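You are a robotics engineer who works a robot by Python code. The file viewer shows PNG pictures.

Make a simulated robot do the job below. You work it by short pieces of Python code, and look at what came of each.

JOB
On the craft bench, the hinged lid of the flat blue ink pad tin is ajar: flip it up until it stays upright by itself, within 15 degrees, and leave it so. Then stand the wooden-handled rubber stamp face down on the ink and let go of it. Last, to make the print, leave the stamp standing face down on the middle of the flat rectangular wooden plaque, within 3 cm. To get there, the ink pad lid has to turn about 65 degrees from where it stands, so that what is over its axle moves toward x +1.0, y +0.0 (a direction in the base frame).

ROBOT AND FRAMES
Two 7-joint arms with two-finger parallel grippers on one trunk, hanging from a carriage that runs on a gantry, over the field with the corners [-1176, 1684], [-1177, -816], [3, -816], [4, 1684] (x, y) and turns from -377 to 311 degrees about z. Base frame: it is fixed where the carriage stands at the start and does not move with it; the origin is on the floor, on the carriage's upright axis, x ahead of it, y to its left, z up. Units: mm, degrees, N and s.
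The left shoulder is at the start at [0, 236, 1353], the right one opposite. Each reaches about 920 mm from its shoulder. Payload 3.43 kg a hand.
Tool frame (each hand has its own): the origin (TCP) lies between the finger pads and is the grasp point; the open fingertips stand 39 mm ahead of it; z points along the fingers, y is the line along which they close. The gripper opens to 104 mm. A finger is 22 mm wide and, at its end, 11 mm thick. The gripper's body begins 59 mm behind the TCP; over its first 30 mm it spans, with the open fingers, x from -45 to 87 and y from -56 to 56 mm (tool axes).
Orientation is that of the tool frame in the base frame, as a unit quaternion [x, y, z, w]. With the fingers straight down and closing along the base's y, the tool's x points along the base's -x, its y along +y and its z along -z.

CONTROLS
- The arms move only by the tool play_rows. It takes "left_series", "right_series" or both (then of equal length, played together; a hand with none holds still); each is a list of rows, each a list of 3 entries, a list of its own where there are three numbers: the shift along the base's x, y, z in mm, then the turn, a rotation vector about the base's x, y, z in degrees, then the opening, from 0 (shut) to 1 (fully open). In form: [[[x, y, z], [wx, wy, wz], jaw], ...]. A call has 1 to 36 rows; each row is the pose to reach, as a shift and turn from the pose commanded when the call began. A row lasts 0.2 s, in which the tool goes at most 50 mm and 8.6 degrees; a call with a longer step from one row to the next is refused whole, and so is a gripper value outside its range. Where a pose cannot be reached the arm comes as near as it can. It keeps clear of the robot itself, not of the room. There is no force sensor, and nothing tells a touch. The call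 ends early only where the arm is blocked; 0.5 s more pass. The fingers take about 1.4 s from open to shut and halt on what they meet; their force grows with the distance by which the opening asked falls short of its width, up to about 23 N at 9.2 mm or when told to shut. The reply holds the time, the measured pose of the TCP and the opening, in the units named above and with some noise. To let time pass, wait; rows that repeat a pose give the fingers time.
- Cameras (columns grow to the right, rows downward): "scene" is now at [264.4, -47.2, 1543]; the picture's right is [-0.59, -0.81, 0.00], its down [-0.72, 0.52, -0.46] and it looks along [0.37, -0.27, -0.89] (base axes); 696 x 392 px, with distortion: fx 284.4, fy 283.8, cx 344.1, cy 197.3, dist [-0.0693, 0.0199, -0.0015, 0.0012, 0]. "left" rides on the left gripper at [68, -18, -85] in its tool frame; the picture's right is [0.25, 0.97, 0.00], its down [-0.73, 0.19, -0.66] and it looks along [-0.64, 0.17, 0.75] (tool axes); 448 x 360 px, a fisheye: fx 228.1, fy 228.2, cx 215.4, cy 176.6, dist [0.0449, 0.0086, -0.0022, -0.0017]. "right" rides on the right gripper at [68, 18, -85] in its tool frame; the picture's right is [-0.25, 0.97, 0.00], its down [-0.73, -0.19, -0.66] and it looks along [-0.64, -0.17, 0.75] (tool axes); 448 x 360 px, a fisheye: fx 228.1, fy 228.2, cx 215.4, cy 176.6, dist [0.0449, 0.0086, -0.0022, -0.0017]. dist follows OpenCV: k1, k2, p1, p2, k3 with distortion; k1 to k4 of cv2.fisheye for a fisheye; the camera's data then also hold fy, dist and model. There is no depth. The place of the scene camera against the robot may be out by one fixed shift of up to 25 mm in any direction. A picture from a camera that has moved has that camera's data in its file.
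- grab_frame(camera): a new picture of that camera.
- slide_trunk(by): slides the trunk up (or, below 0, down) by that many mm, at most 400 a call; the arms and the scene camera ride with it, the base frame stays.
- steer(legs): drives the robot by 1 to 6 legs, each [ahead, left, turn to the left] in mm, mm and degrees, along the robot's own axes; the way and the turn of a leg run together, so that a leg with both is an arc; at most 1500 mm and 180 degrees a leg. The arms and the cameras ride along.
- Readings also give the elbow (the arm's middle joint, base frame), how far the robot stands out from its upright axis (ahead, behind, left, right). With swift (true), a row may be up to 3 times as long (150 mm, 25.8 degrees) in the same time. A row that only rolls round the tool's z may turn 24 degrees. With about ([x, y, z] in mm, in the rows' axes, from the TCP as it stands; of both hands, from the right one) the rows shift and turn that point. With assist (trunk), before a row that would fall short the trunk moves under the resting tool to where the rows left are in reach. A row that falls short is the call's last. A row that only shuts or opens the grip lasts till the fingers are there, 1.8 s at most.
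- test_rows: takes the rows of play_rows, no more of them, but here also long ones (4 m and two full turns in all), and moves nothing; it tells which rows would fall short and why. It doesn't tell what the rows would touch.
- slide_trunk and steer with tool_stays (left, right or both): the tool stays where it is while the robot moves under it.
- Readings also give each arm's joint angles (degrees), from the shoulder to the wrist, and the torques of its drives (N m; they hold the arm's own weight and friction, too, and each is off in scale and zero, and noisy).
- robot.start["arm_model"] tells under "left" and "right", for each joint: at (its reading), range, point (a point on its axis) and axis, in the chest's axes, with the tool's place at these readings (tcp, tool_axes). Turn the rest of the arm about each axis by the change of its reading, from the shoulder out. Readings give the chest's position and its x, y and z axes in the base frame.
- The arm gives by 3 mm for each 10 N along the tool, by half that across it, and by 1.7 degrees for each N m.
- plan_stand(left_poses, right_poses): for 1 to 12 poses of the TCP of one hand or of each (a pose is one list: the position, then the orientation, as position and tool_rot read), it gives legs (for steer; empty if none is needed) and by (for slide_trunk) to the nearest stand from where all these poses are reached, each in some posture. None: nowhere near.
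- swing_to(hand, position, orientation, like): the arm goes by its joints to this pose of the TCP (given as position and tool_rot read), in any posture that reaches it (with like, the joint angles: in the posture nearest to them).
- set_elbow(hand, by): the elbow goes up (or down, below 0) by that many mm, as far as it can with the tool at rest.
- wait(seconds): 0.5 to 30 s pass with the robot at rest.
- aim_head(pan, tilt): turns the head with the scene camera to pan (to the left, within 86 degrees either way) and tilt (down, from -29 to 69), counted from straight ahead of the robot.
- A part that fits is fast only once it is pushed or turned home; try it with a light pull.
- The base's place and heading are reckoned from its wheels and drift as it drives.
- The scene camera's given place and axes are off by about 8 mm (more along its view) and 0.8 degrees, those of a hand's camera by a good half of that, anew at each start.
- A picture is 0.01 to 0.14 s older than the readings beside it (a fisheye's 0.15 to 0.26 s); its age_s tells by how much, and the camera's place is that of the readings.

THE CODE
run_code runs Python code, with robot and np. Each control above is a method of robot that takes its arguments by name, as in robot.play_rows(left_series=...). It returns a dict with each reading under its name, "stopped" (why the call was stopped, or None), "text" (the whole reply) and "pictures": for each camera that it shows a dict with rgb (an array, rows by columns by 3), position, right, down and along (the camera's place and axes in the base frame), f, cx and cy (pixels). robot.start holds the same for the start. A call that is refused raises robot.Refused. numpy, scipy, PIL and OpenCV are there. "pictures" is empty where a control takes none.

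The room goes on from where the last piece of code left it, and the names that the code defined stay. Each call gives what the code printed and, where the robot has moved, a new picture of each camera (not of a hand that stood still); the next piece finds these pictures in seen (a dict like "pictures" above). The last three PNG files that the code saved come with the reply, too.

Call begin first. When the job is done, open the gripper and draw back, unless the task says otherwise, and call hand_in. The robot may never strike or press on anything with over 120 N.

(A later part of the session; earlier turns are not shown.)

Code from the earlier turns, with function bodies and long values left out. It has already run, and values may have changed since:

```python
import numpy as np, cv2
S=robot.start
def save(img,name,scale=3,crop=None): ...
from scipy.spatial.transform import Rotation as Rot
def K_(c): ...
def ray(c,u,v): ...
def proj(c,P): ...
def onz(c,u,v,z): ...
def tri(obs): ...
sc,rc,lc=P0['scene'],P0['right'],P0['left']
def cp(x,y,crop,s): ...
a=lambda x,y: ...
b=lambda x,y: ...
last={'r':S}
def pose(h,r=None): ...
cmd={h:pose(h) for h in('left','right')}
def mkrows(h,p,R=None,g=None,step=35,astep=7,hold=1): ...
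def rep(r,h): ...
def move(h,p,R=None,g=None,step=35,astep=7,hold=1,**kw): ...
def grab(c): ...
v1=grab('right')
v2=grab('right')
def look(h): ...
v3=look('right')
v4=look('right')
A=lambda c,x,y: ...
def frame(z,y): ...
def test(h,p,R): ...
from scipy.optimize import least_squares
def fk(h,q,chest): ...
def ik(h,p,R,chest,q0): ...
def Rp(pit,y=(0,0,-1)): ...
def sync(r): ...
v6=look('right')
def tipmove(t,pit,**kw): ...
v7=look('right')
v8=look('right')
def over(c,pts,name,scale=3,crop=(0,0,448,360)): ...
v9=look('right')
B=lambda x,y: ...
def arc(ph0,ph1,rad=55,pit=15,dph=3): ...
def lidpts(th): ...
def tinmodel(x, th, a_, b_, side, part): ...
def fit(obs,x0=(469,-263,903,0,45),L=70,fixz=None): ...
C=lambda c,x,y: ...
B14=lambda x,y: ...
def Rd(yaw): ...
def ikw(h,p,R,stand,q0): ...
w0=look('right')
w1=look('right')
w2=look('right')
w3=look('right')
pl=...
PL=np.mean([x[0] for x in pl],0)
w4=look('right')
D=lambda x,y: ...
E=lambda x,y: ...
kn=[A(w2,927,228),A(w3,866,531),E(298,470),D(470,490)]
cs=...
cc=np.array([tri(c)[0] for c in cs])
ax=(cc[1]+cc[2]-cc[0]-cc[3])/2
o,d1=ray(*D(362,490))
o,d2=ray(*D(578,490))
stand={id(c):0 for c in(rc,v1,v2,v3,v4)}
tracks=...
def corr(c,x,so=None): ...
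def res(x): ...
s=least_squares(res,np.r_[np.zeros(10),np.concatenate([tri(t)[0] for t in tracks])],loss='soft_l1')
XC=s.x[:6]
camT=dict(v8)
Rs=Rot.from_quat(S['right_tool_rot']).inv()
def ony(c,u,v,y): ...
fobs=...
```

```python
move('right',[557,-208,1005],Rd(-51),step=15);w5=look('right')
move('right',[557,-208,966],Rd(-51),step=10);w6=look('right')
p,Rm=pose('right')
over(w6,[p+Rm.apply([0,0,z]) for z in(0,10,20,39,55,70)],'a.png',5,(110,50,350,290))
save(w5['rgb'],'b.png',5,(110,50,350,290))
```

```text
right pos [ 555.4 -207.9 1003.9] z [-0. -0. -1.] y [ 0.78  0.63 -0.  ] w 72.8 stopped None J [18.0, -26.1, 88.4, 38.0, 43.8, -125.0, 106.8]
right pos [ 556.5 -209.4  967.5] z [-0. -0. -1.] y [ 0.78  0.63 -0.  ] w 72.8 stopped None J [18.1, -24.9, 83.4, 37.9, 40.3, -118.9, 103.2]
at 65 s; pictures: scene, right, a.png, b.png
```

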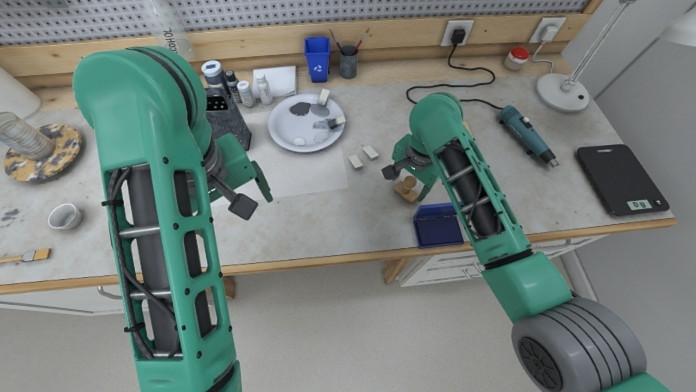

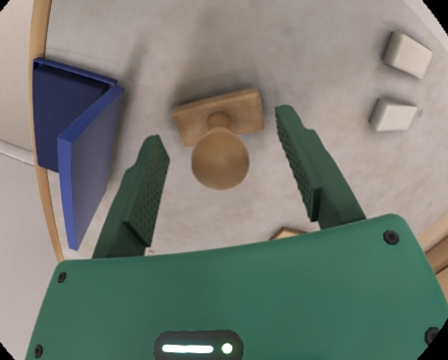

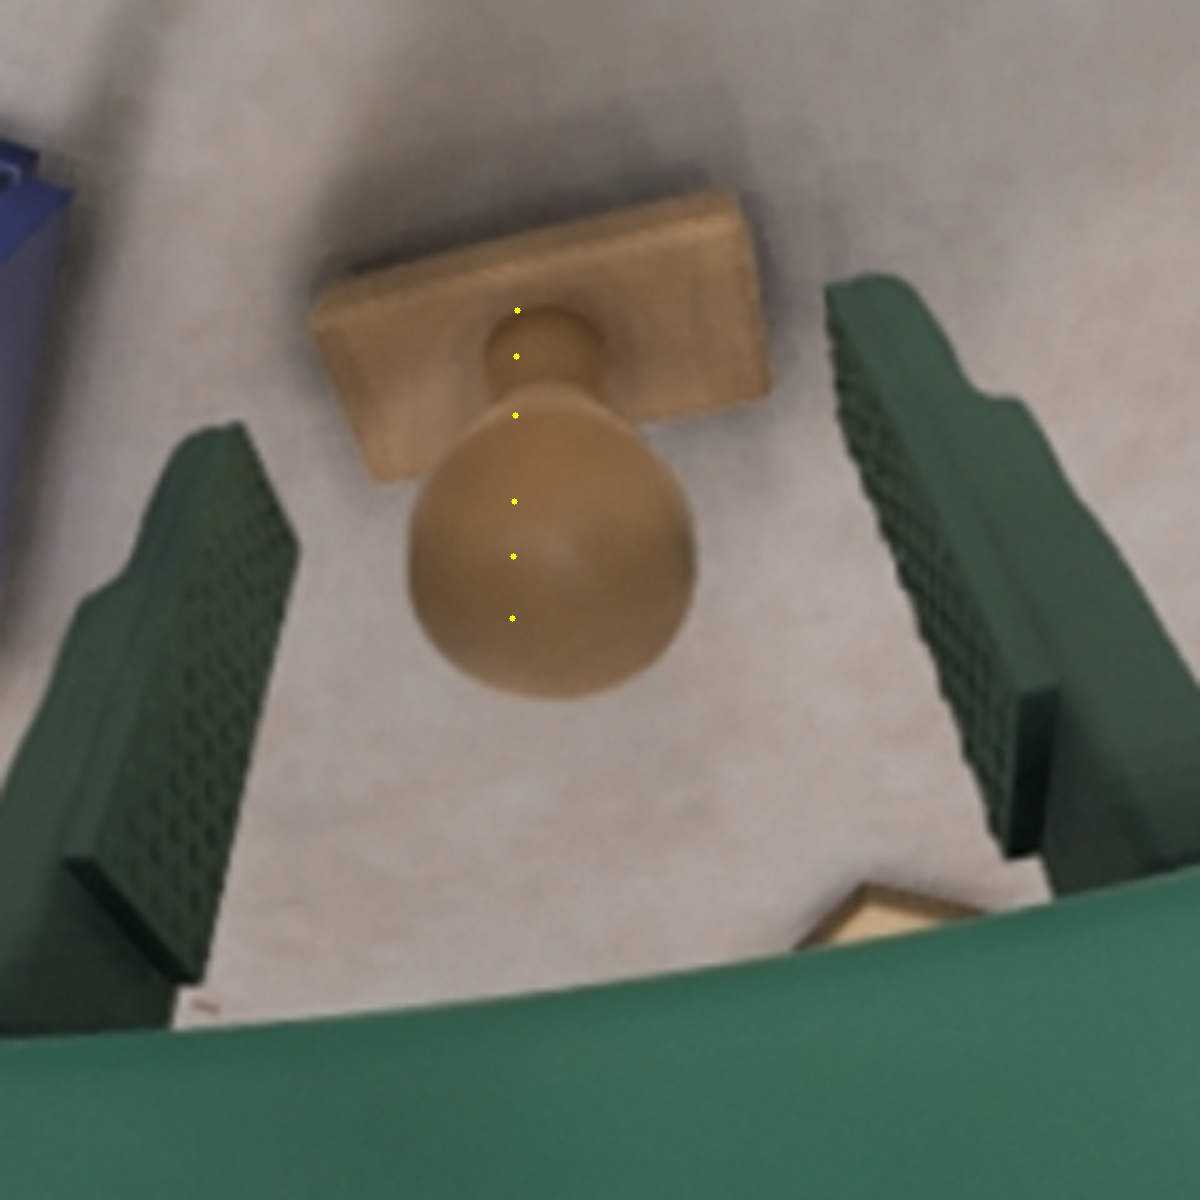

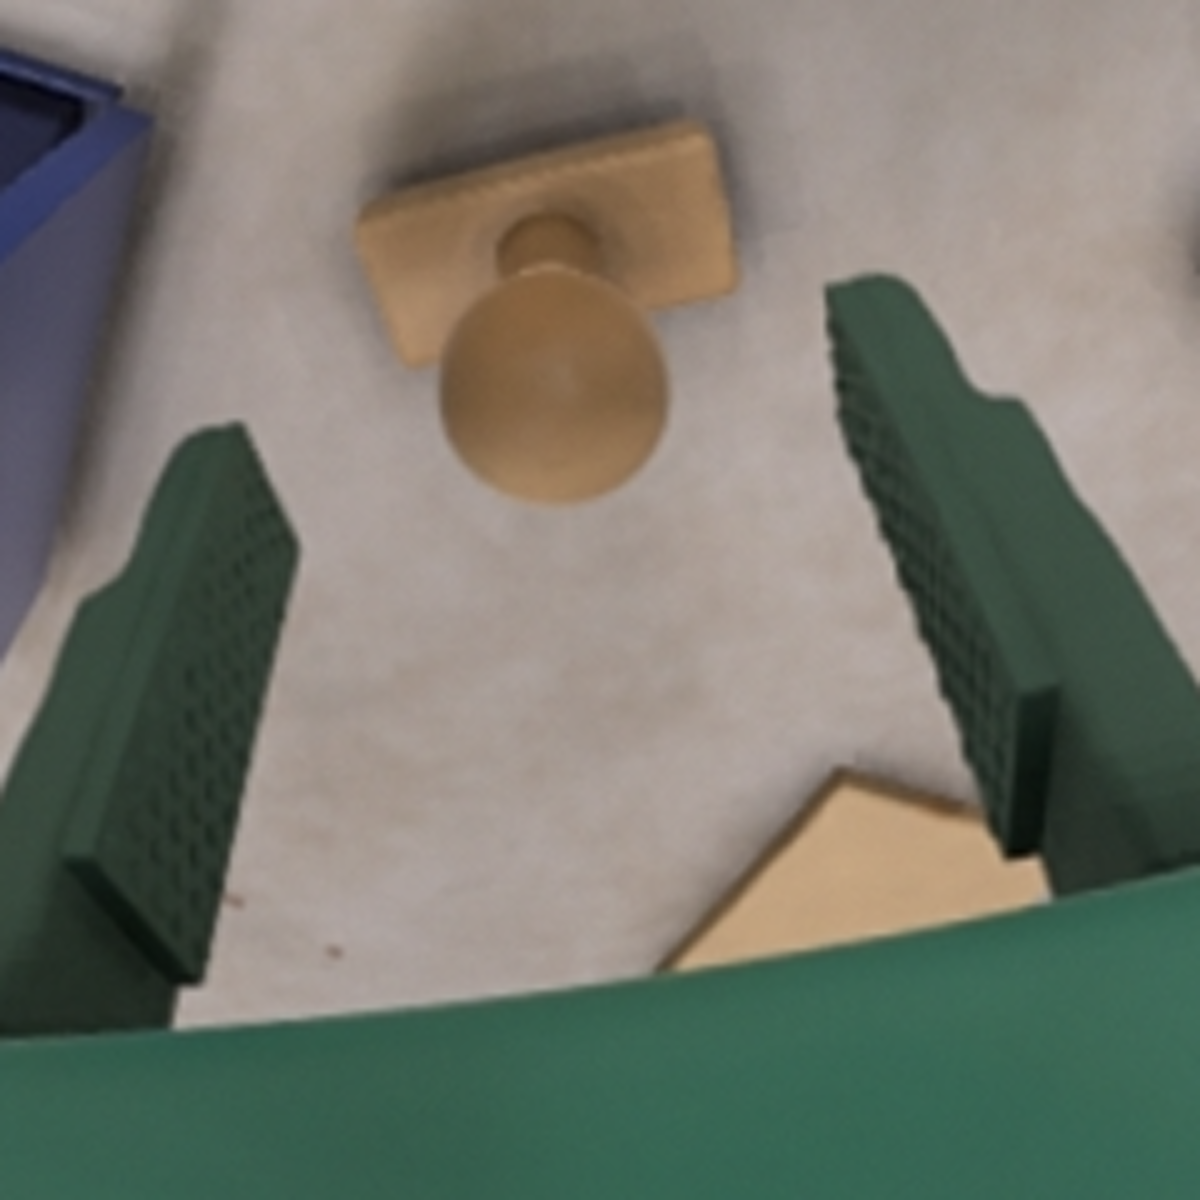

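```python
F=lambda c,x,y:(c,*cp(x,y,(110,50),5))
k=tri([F(w6,553,555),F(w5,554,391),D(470,490)]);print(k)
p,Rm=pose('right');print('tool',Rm.inv().apply(k[0]-p))
o,d1=ray(*F(w6,407,560));o,d2=ray(*F(w6,698,560));ang=np.linalg.norm(d1-d2)
for dia in(29,30,31,32):
    o,d=ray(*F(w6,553,555));print(dia,Rm.inv().apply(o+d*dia/ang-p))
k2=tri([F(w6,553,555),F(w5,554,391),D(470,490)]+kn[:3]);print(k2,Rm.inv().apply(k2[0]-p))
kb=tri([(corr(c,XC),u,v) for c,u,v in [F(w6,553,555),F(w5,554,391),D(470,490)]+kn[:3]]);print(kb,Rm.inv().apply(kb[0]-p))
for z in(907,912): print([Rm.inv().apply(onz(*F(w6,x,y),z)-p) for x,y in((312,328),(740,210),(773,393),(378,486))])
```

```text
(array([ 560.2, -208.9,  955.2]), [0.7, 1.1, 0.5])
tool [-1.91  3.22 12.3 ]
29 [1.14 4.51 7.17]
30 [-1.17  4.   10.32]
31 [-3.48  3.48 13.46]
32 [-5.8   2.97 16.61]
(array([ 559.5, -207.6,  954.7]), [2.1, 0.8, 2.1, 1.2, 2.2, 2.6]) [-0.46  3.49 12.79]
(array([ 555.9, -208.6,  959.5]), [1.1, 1.1, 0.5, 0.6, 0.7, 0.4]) [1.01 0.05 8.  ]
[array([  9.14, -27.17,  60.54]), array([11.47, 33.44, 60.43]), array([-17.27,  33.81,  60.45]), array([-18.61, -26.8 ,  60.56])]
[array([ 11.18, -25.56,  55.54]), array([13.44, 32.95, 55.43]), array([-14.31,  33.31,  55.45]), array([-15.6 , -25.2 ,  55.56])]
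at 65 s; pictures: none, as the robot has not moved
```

```python
pg=np.array([557.7,-208.2,965])
move('right',pg,Rd(-51),g=0.42)
move('right',pg,Rd(-51),g=0.1,hold=2);w7=look('right')
print(last['r']['right_gripper_width'])
save(w7['rgb'],'a.png',5,(110,50,350,290))
```

```text
right pos [ 557.4 -208.6  966.3] z [-0. -0. -1.] y [ 0.78  0.63 -0.  ] w 43.9 stopped None J [18.1, -24.9, 83.2, 37.9, 40.1, -118.6, 103.0]
right pos [ 557.3 -208.6  966.1] z [-0. -0. -1.] y [ 0.78  0.63 -0.  ] w 31.5 stopped None J [18.1, -24.9, 83.2, 37.9, 40.1, -118.6, 103.0]
31.5
at 68 s; pictures: scene, right, a.png
```

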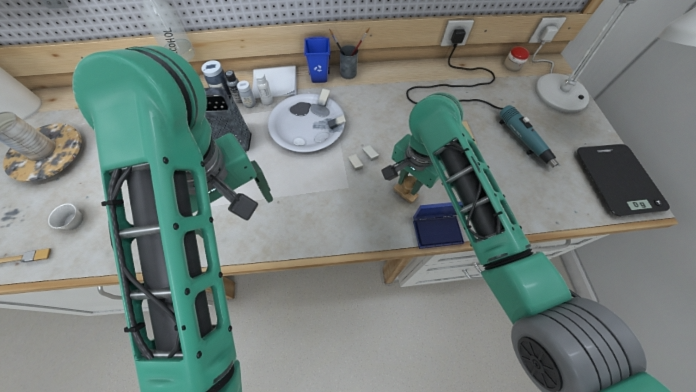

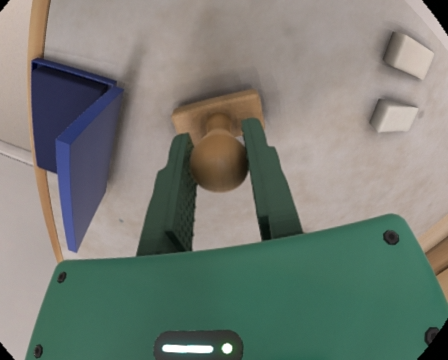

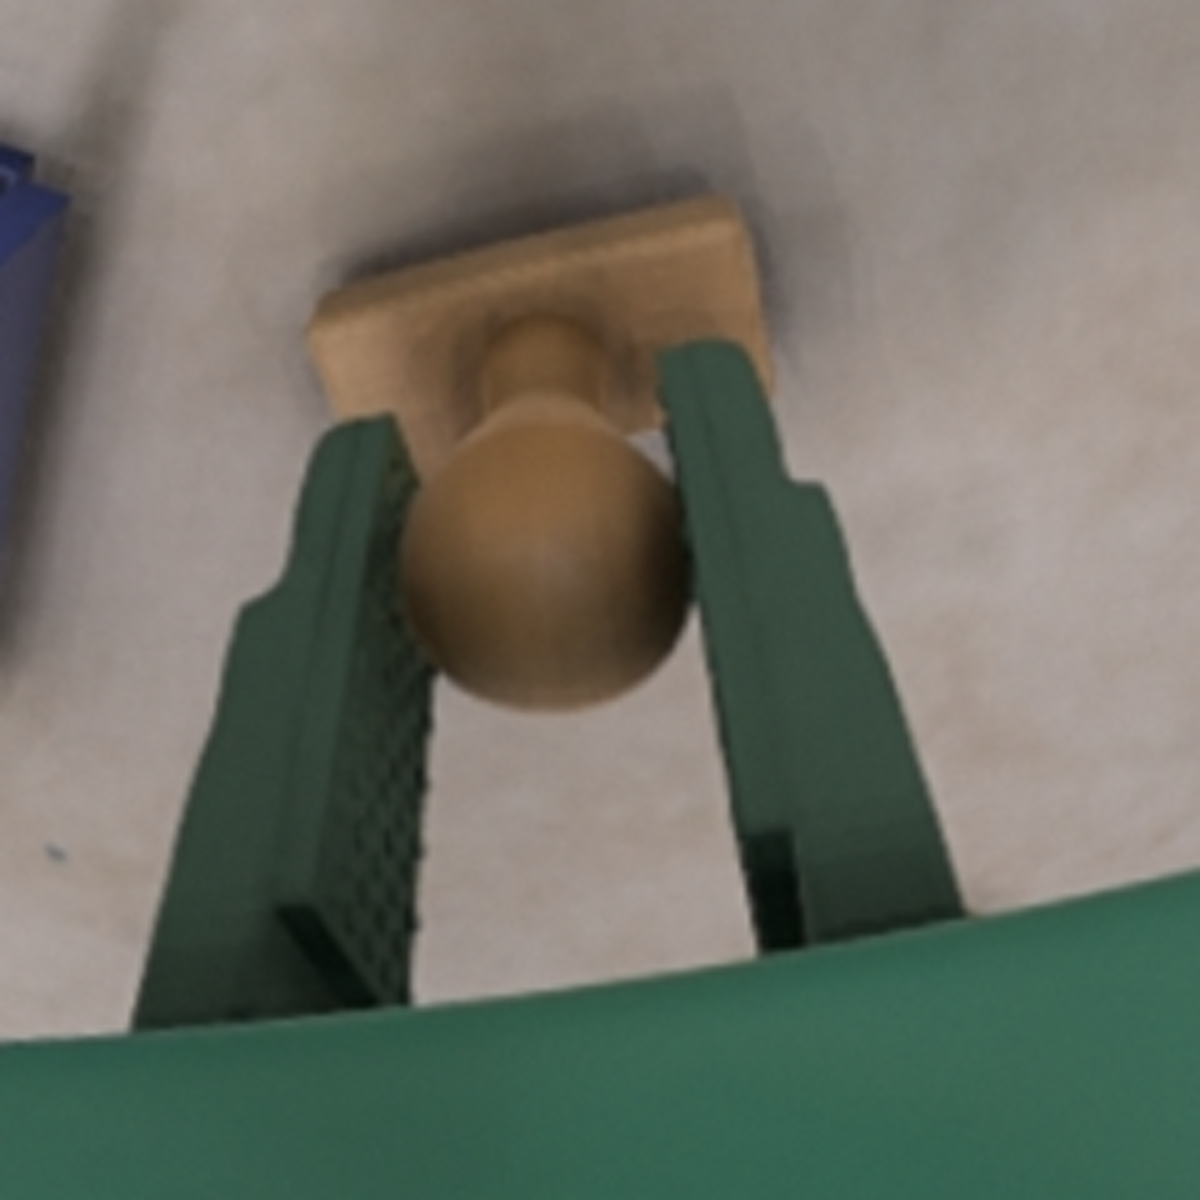

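```python
zg=last['r']['right_position'][2]
move('right',[557.7,-208.2,990],step=8,hold=0)
move('right',[557.7,-208.2,1080],step=25);w8=look('right')
save(w8['rgb'],'a.png',5,(110,50,350,290))
print(test('right',[445,-264,1080],Rd(0)))
```

```text
right pos [ 556.  -208.   991.4] z [-0.  0. -1.] y [ 0.78  0.63 -0.  ] w 31.5 stopped None J [18.1, -25.6, 86.7, 37.7, 42.4, -122.5, 105.3]
right pos [ 557.  -208.5 1079.2] z [-0. -0. -1.] y [ 0.78  0.63 -0.  ] w 31.5 stopped None J [18.1, -24.4, 96.3, 36.0, 52.6, -138.2, 115.5]
every row is in reach
at 71 s; pictures: scene, right, a.png
```

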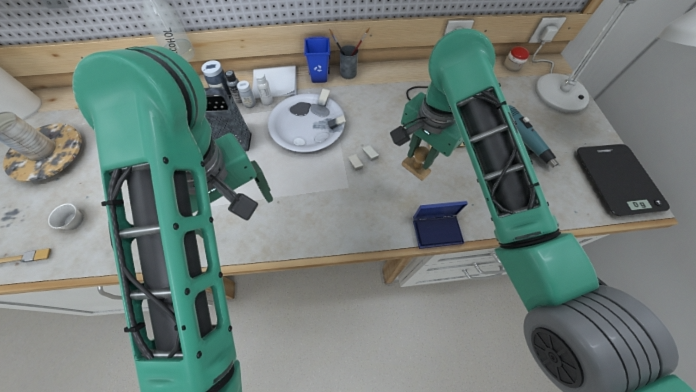

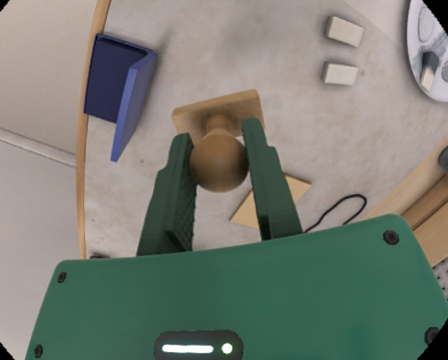

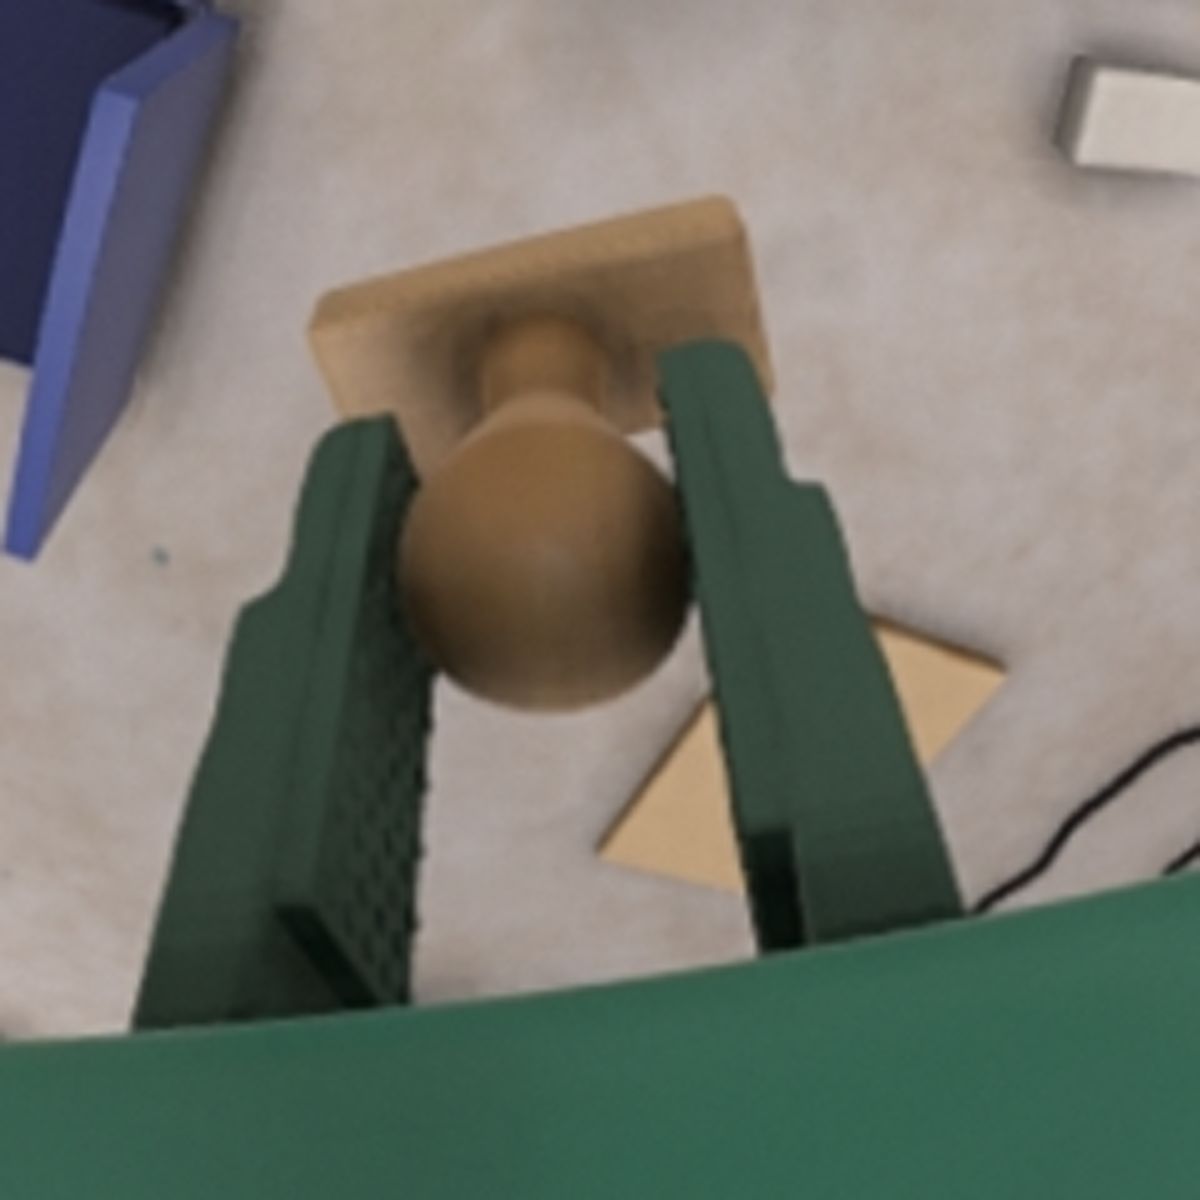

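```python
move('right',[443,-267,1080],Rd(0),step=15,astep=6)
move('right',[443,-267,1003],step=15);w9=look('right')
save(w9['rgb'],'a.png',5,(100,20,340,260))
print(last['r']['right_joint torques'])
sc2=grab('scene');save(sc2['rgb'],'b.png',7,(380,140,520,270))
```

```text
right pos [ 440.3 -267.3 1079.1] z [ 0.  0. -1.] y [0.01 1.   0.  ] w 31.5 stopped None J [23.8, -58.5, 92.1, 79.9, 61.6, -149.6, 67.8]
right pos [ 442.1 -267.  1002.3] z [ 0.  0. -1.] y [-0.  1.  0.] w 31.5 stopped None J [23.8, -52.6, 77.0, 82.1, 50.5, -135.0, 56.3]
[-0.12, 6.22, 14.96, 10.19, -0.09, 0.04, -0.04]
at 75 s; pictures: scene, right, a.png, b.png
```

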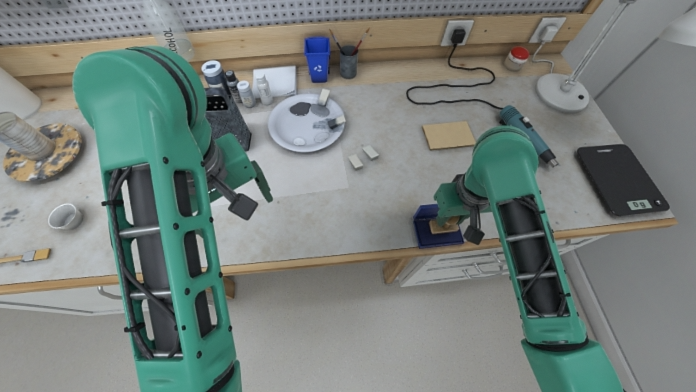

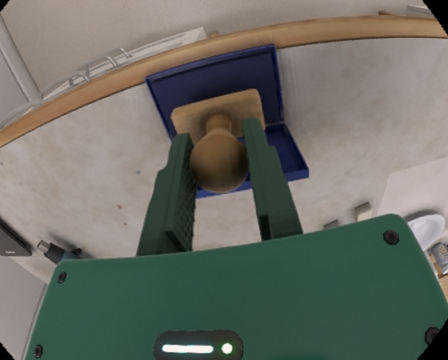

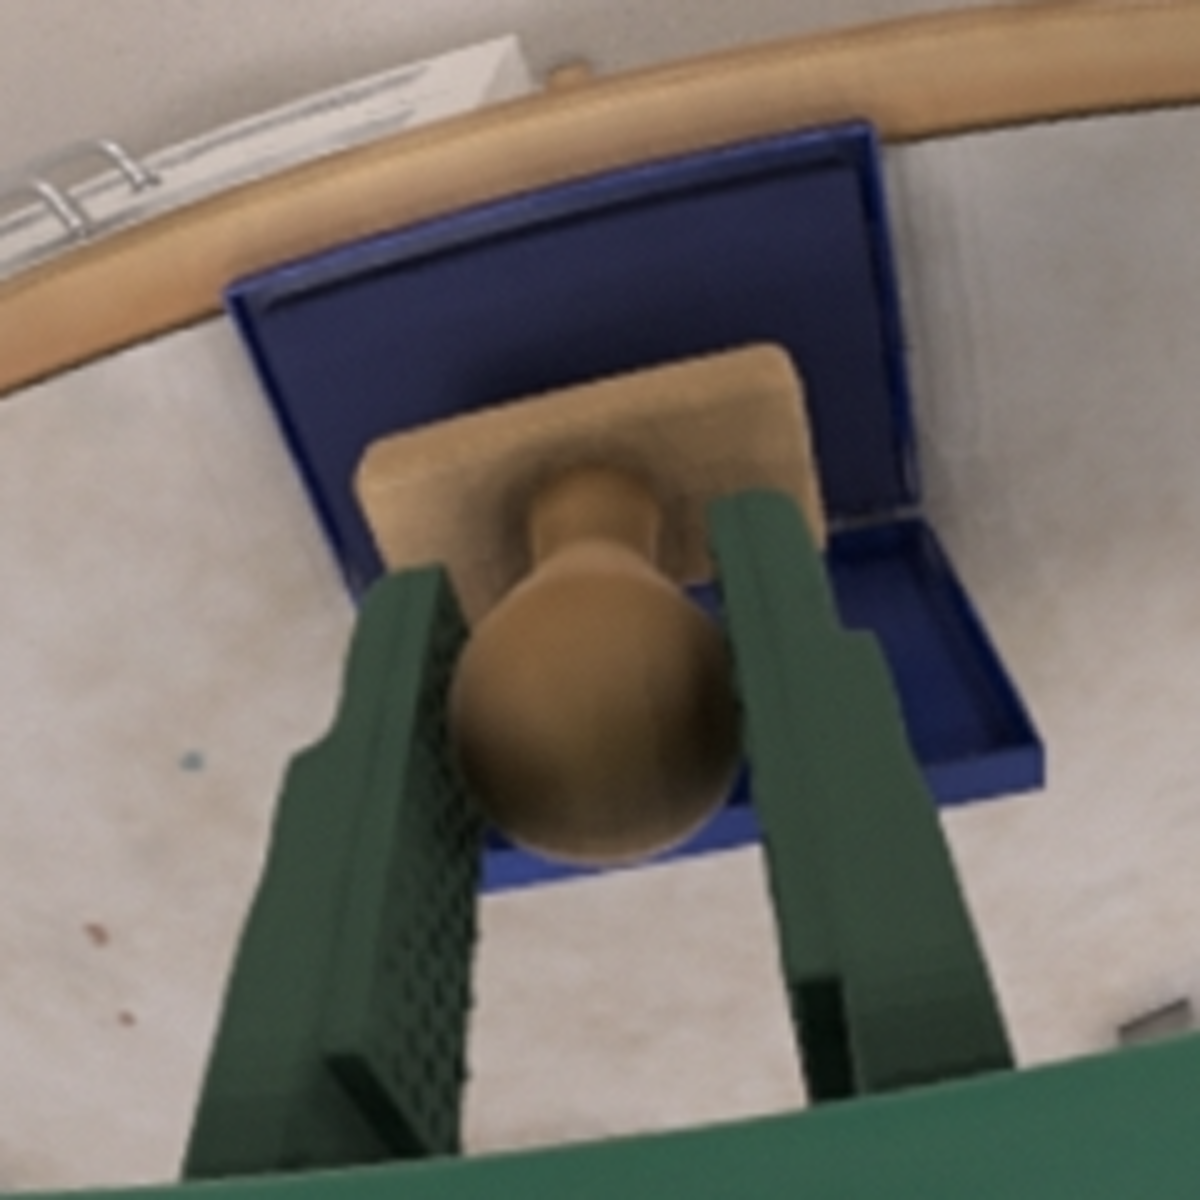

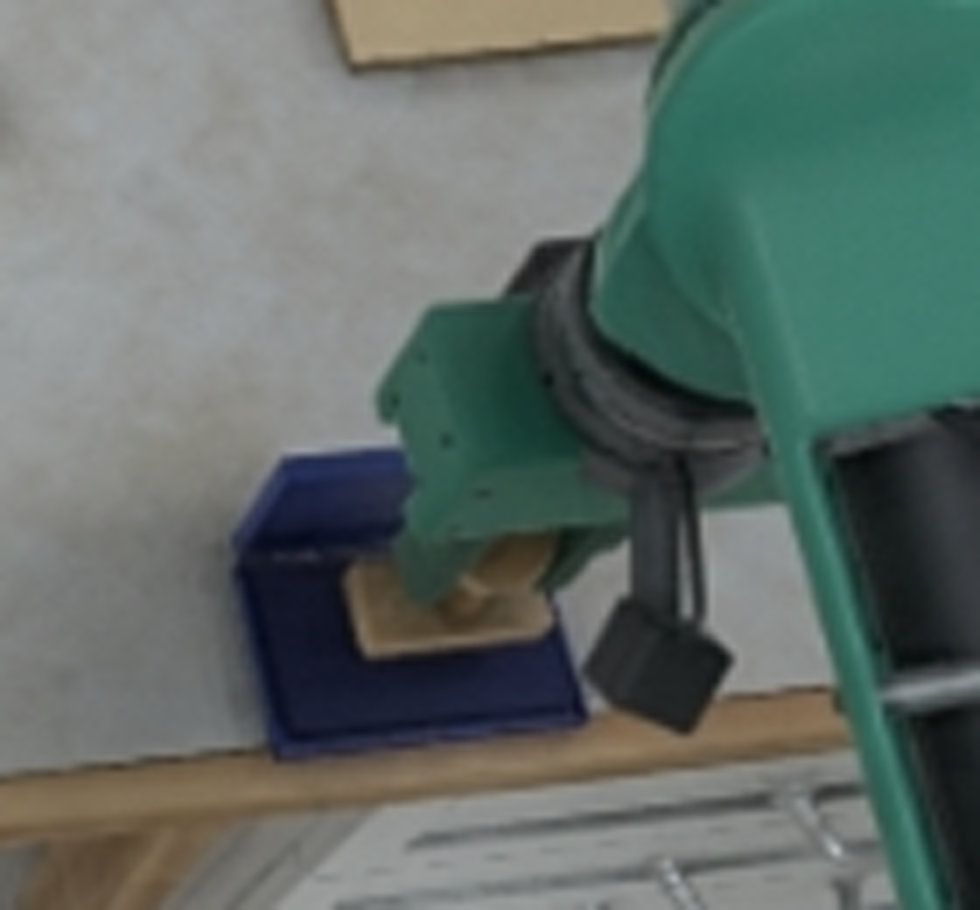

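```python
G=lambda c,x,y:(c,*cp(x,y,(100,20),5))
print('tin',fit([(G(w9,1043,744),(70,0,1,'lid')),(G(w9,1044,786),(70,7.5,1,'lid')),(G(w9,224,291),(70,0,-1,'b')),(G(w9,872,120),(70,0,1,'b')),(G(w9,921,510),(0,0,1,'b'))],x0=(484,-261,905,0,90)))
def probe(xy,zs):
    for z in zs:
        rows,R,g=mkrows('right',[xy[0],xy[1],z],step=6,hold=1)
        r=robot.play_rows(right_series=rows);last['r']=r;cmd['right']=(np.array([xy[0],xy[1],z],float),R)
        print(z,r['right_position'],r['right_joint torques'],r['right_gripper_width'],r['stopped'])
probe([443,-267],[988,984,981,979,977])
w10=look('right');save(w10['rgb'],'a.png',5,(100,20,340,260))
```

```text
tin (array([ 481.11, -264.66,  900.57,   -0.16,   90.66]), np.float64(1.3231742960558392))
988 [440.9, -267.4, 987.5] [0.3, 6.84, 14.5, 10.3, -0.14, 0.11, -0.06] 31.5 None
984 [440.7, -267.4, 983.3] [-0.21, 7.0, 14.6, 10.33, -0.12, 0.11, -0.07] 31.5 None
981 [439.8, -267.5, 980.2] [-0.26, 6.24, 14.36, 10.2, -0.12, 0.09, -0.06] 31.5 None
979 [443.2, -266.8, 979.3] [-0.12, 5.84, 13.53, 9.62, -0.18, 0.13, -0.1] 31.5 None
977 [443.0, -266.8, 979.2] [0.15, 5.18, 12.7, 7.99, -0.07, -0.08, 0.03] 31.5 None
at 78 s; pictures: scene, right, a.png
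```

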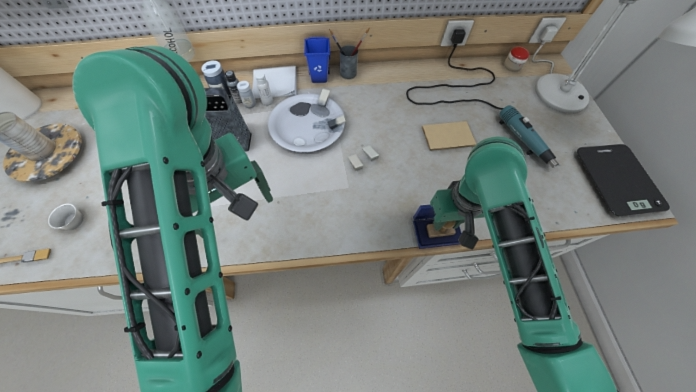

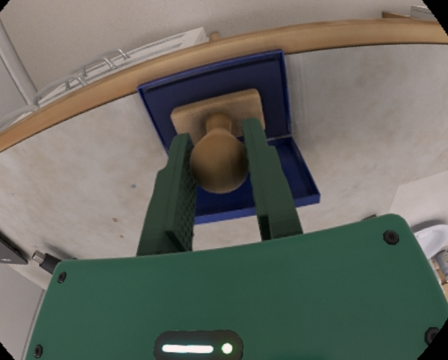

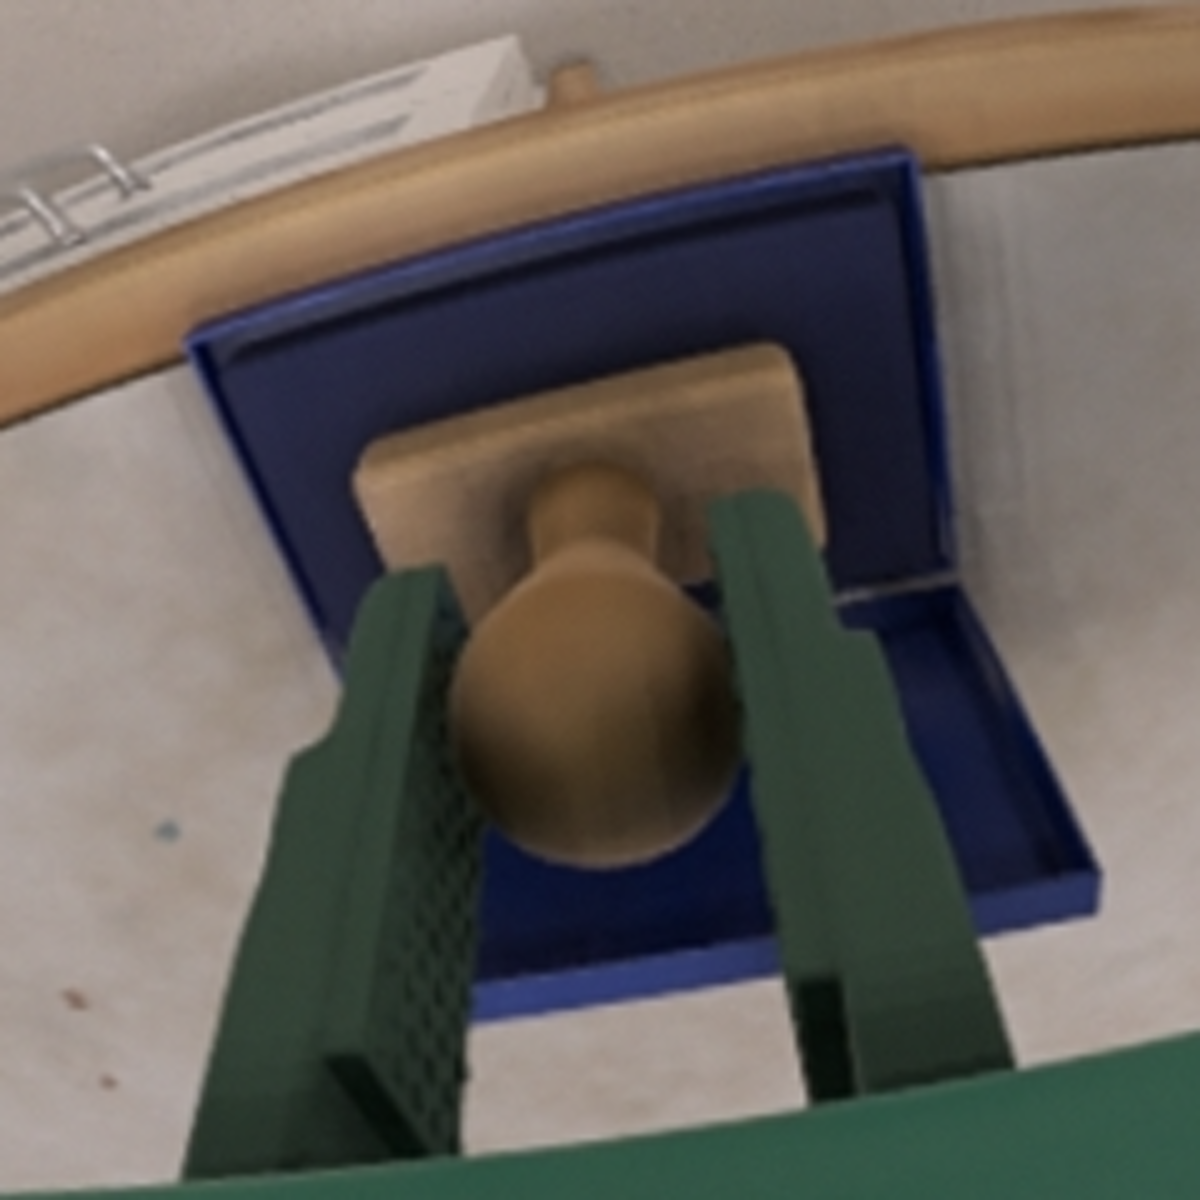

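```python
move('right',[443,-267,978.7],hold=1)
move('right',[443,-267,978.7],g=0.75,hold=2)
move('right',[443,-267,1060],step=15)
robot.wait(seconds=2.5);w11=grab('right');save(w11['rgb'],'a.png',5,(100,0,340,240))
sc2=grab('scene');save(sc2['rgb'],'b.png',7,(380,140,520,270))
```

```text
right pos [ 443.3 -266.9  979.3] z [ 0.  0. -1.] y [-0.  1. -0.] w 31.5 stopped None J [23.7, -51.2, 73.4, 81.8, 47.3, -130.5, 53.2]
right pos [ 442.9 -267.1  978.8] z [ 0. -0. -1.] y [-0.  1. -0.] w 77.9 stopped None J [23.7, -51.3, 73.4, 81.8, 47.2, -130.5, 53.3]
right pos [ 441.1 -266.7 1058.9] z [ 0. -0. -1.] y [-0.  1. -0.] w 77.9 stopped None J [23.6, -57.3, 88.9, 80.0, 57.6, -145.1, 63.9]
at 85 s; pictures: scene, right, a.png, b.png
```

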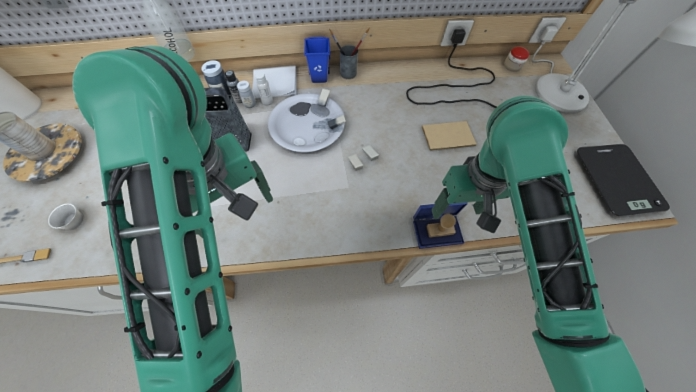

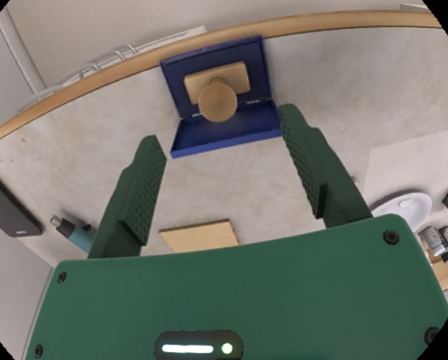

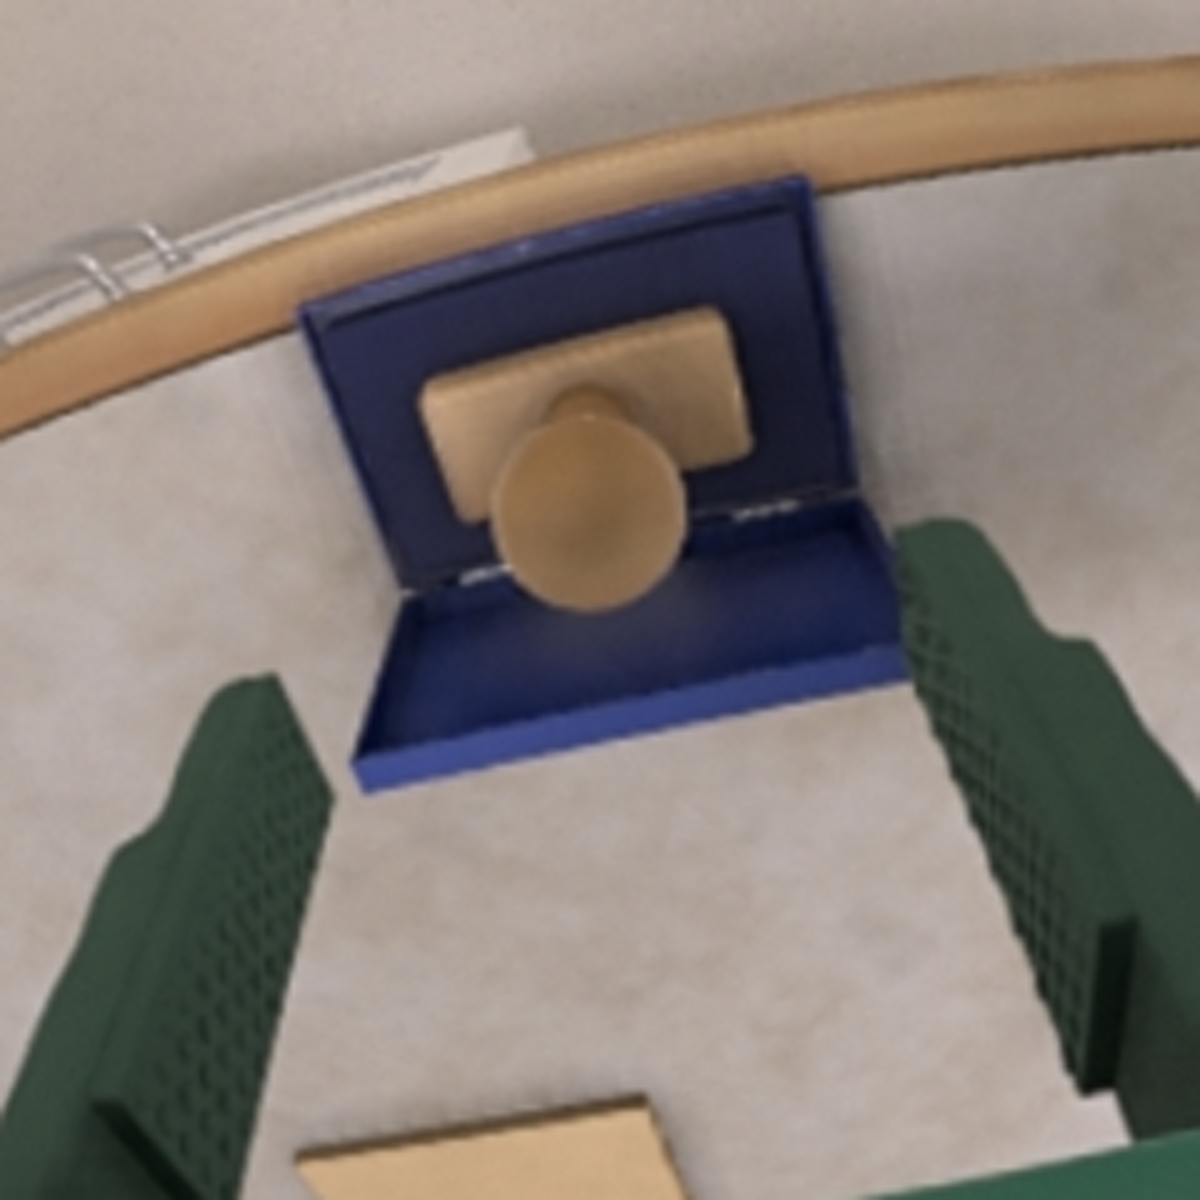

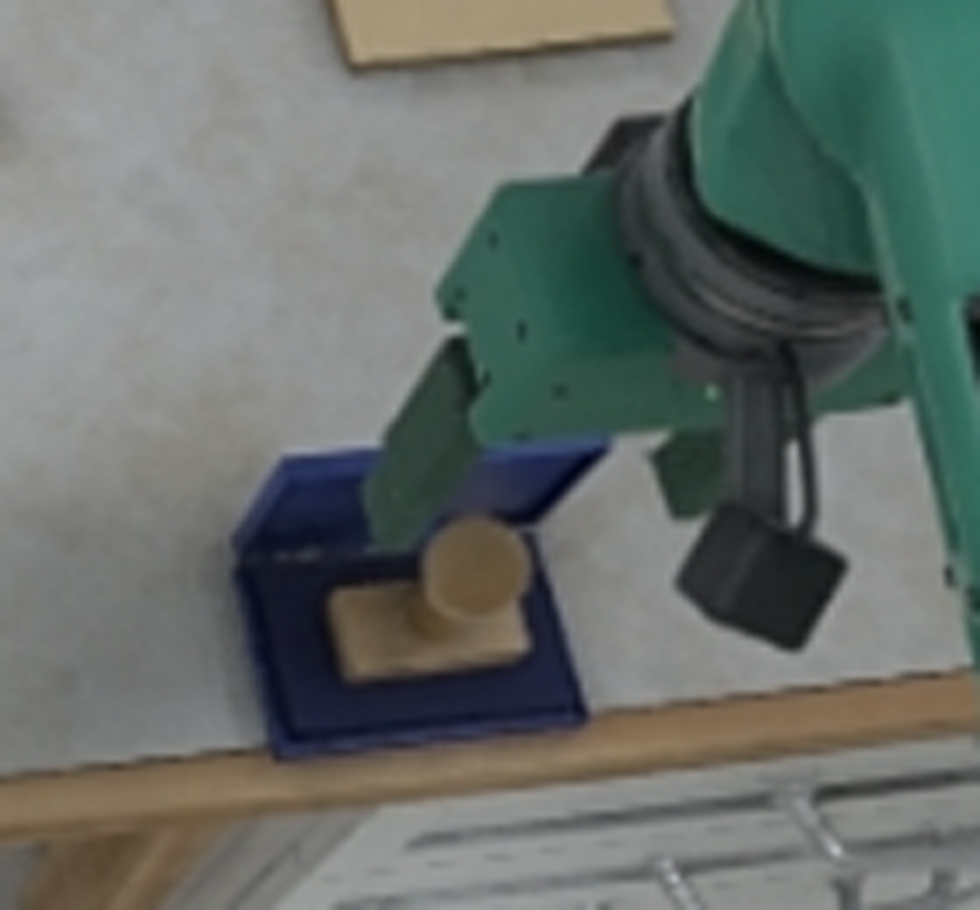

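```python
move('right',[443,-267,1000],step=15,hold=0)
move('right',[443,-267,979],step=7)
move('right',[443,-267,979],g=0.42)
w12=look('right');save(w12['rgb'],'a.png',4,(100,20,340,260))
move('right',[443,-267,979],g=0.1,hold=2)
w13=look('right');save(w13['rgb'],'b.png',4,(100,20,340,260))
print(test('right',[443,-267,1085],Rd(0)))
```

```text
right pos [ 441.6 -266.6  999.4] z [ 0. -0. -1.] y [-0.  1. -0.] w 77.9 stopped None J [23.5, -53.5, 78.1, 81.1, 49.4, -133.8, 55.6]
right pos [ 442.3 -266.6  978.9] z [ 0. -0. -1.] y [-0.  1. -0.] w 77.9 stopped None J [23.5, -52.2, 74.9, 80.8, 46.6, -129.8, 53.0]
right pos [ 442.4 -266.6  979. ] z [ 0. -0. -1.] y [-0.  1. -0.] w 43.9 stopped None J [23.5, -52.2, 74.9, 80.8, 46.6, -129.8, 53.0]
right pos [ 442.3 -266.6  978.8] z [ 0. -0. -1.] y [-0.  1. -0.] w 31.6 stopped None J [23.5, -52.2, 74.9, 80.7, 46.6, -129.7, 52.9]
every row is in reach
at 91 s; pictures: scene, right, a.png, b.png
```

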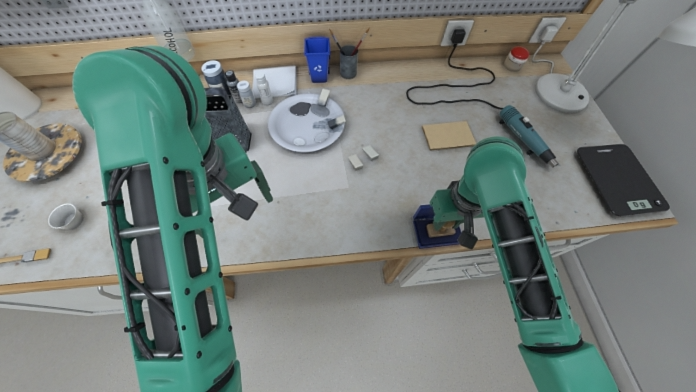

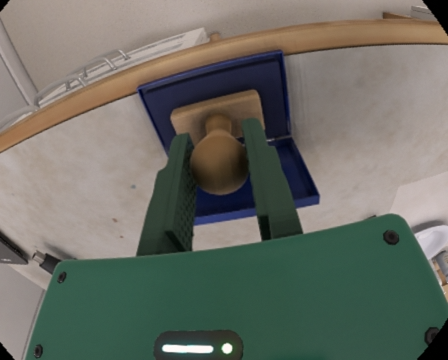

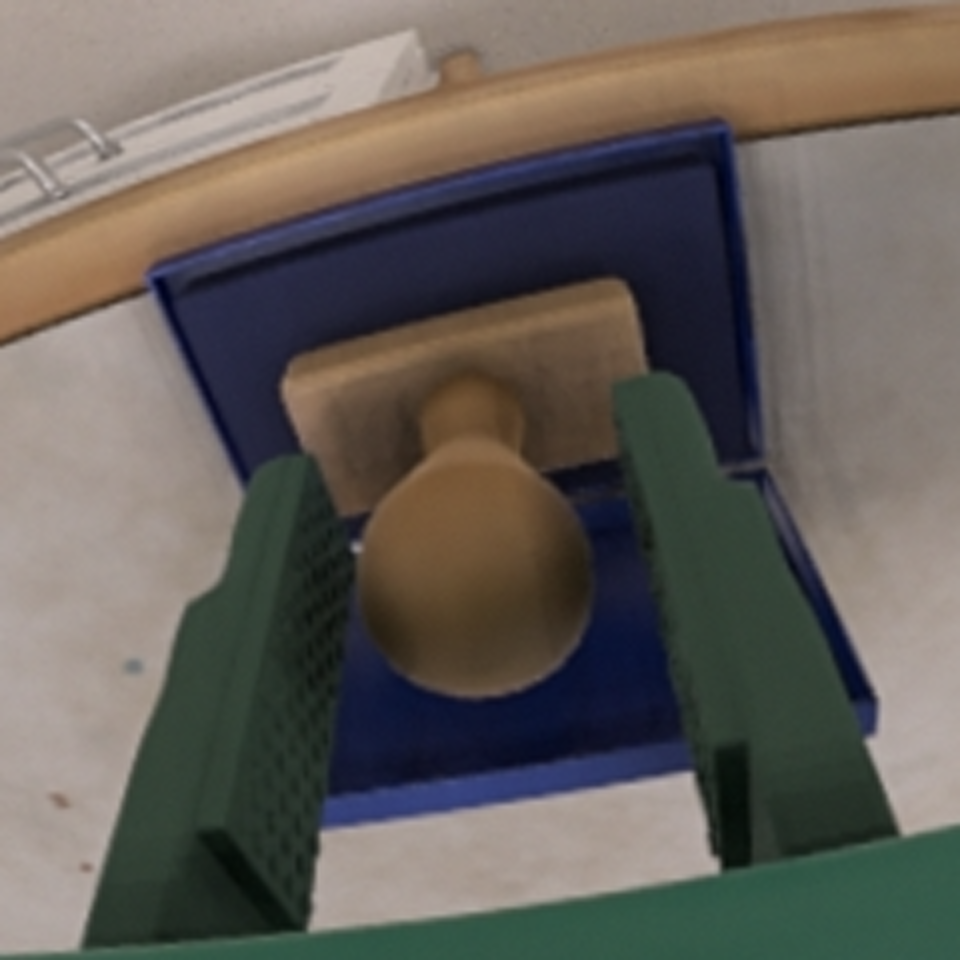

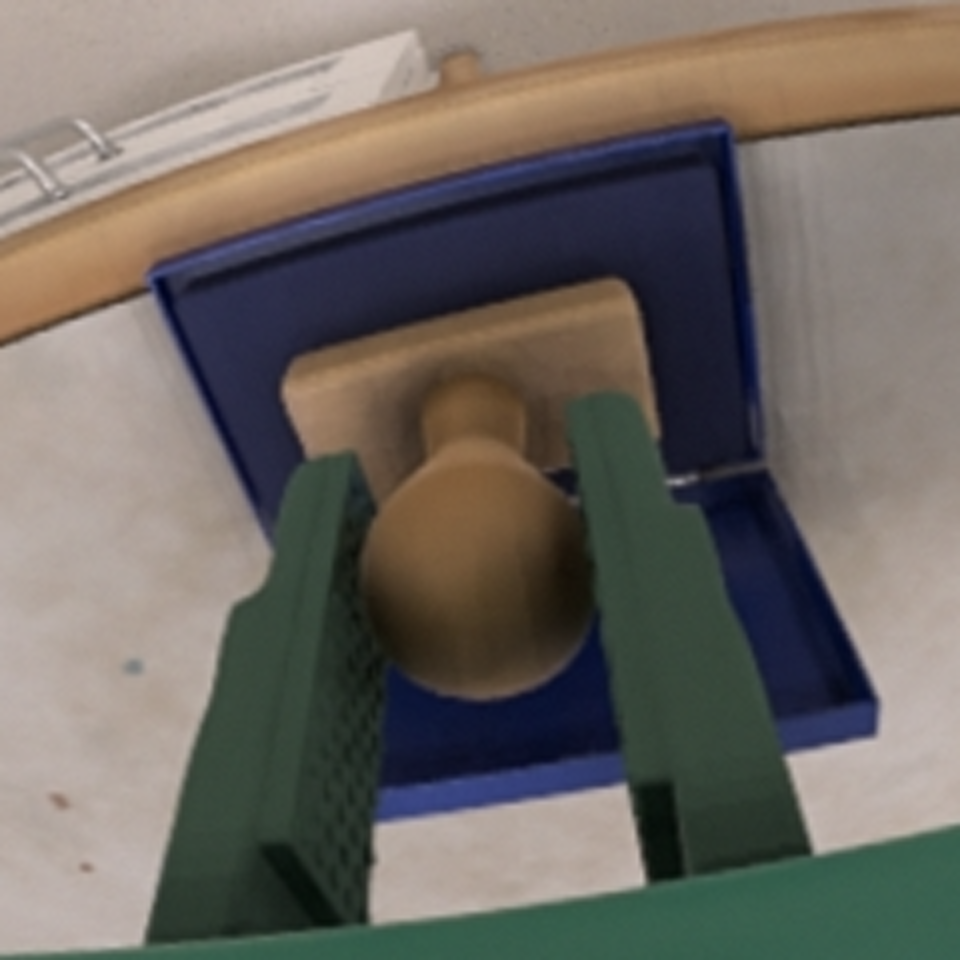

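```python
move('right',[443,-267,1000],step=7,hold=0)
move('right',[443,-267,1082],step=20)
print(test('right',[736,-376,1070],Rd(2)))
move('right',[600,-325,1080],Rd(1),step=20,hold=0)
move('right',[736,-376,1050],Rd(2),step=20,hold=0)
move('right',[736,-376,996],step=14)
w14=look('right');over(w14,[PL],'a.png',4,(80,0,380,260))
```

```text
right pos [ 441.9 -267.1  999.9] z [ 0. -0. -1.] y [-0.  1. -0.] w 31.6 stopped None J [23.5, -53.6, 78.4, 80.8, 49.2, -133.6, 55.5]
right pos [ 440.  -266.7 1082.6] z [ 0. -0. -1.] y [-0.  1. -0.] w 31.6 stopped None J [23.5, -60.7, 95.5, 78.0, 60.0, -148.1, 66.3]
every row is in reach
right pos [ 599.  -324.1 1078.6] z [ 0. -0. -1.] y [-0.02  1.   -0.  ] w 31.6 stopped None J [32.1, -11.4, 81.8, 39.9, 55.8, -142.7, 52.6]
right pos [ 733.8 -376.6 1049.1] z [ 0.  0. -1.] y [-0.04  1.   -0.  ] w 31.6 stopped None J [36.3, 35.9, 41.7, 20.7, 41.7, -121.4, 33.1]
right pos [ 733.4 -375.2  994.3] z [ 0.  0. -1.] y [-0.04  1.   -0.  ] w 31.6 stopped None J [36.3, 36.3, 35.2, 21.1, 37.1, -113.0, 28.4]
at 99 s; pictures: scene, right, a.png
```

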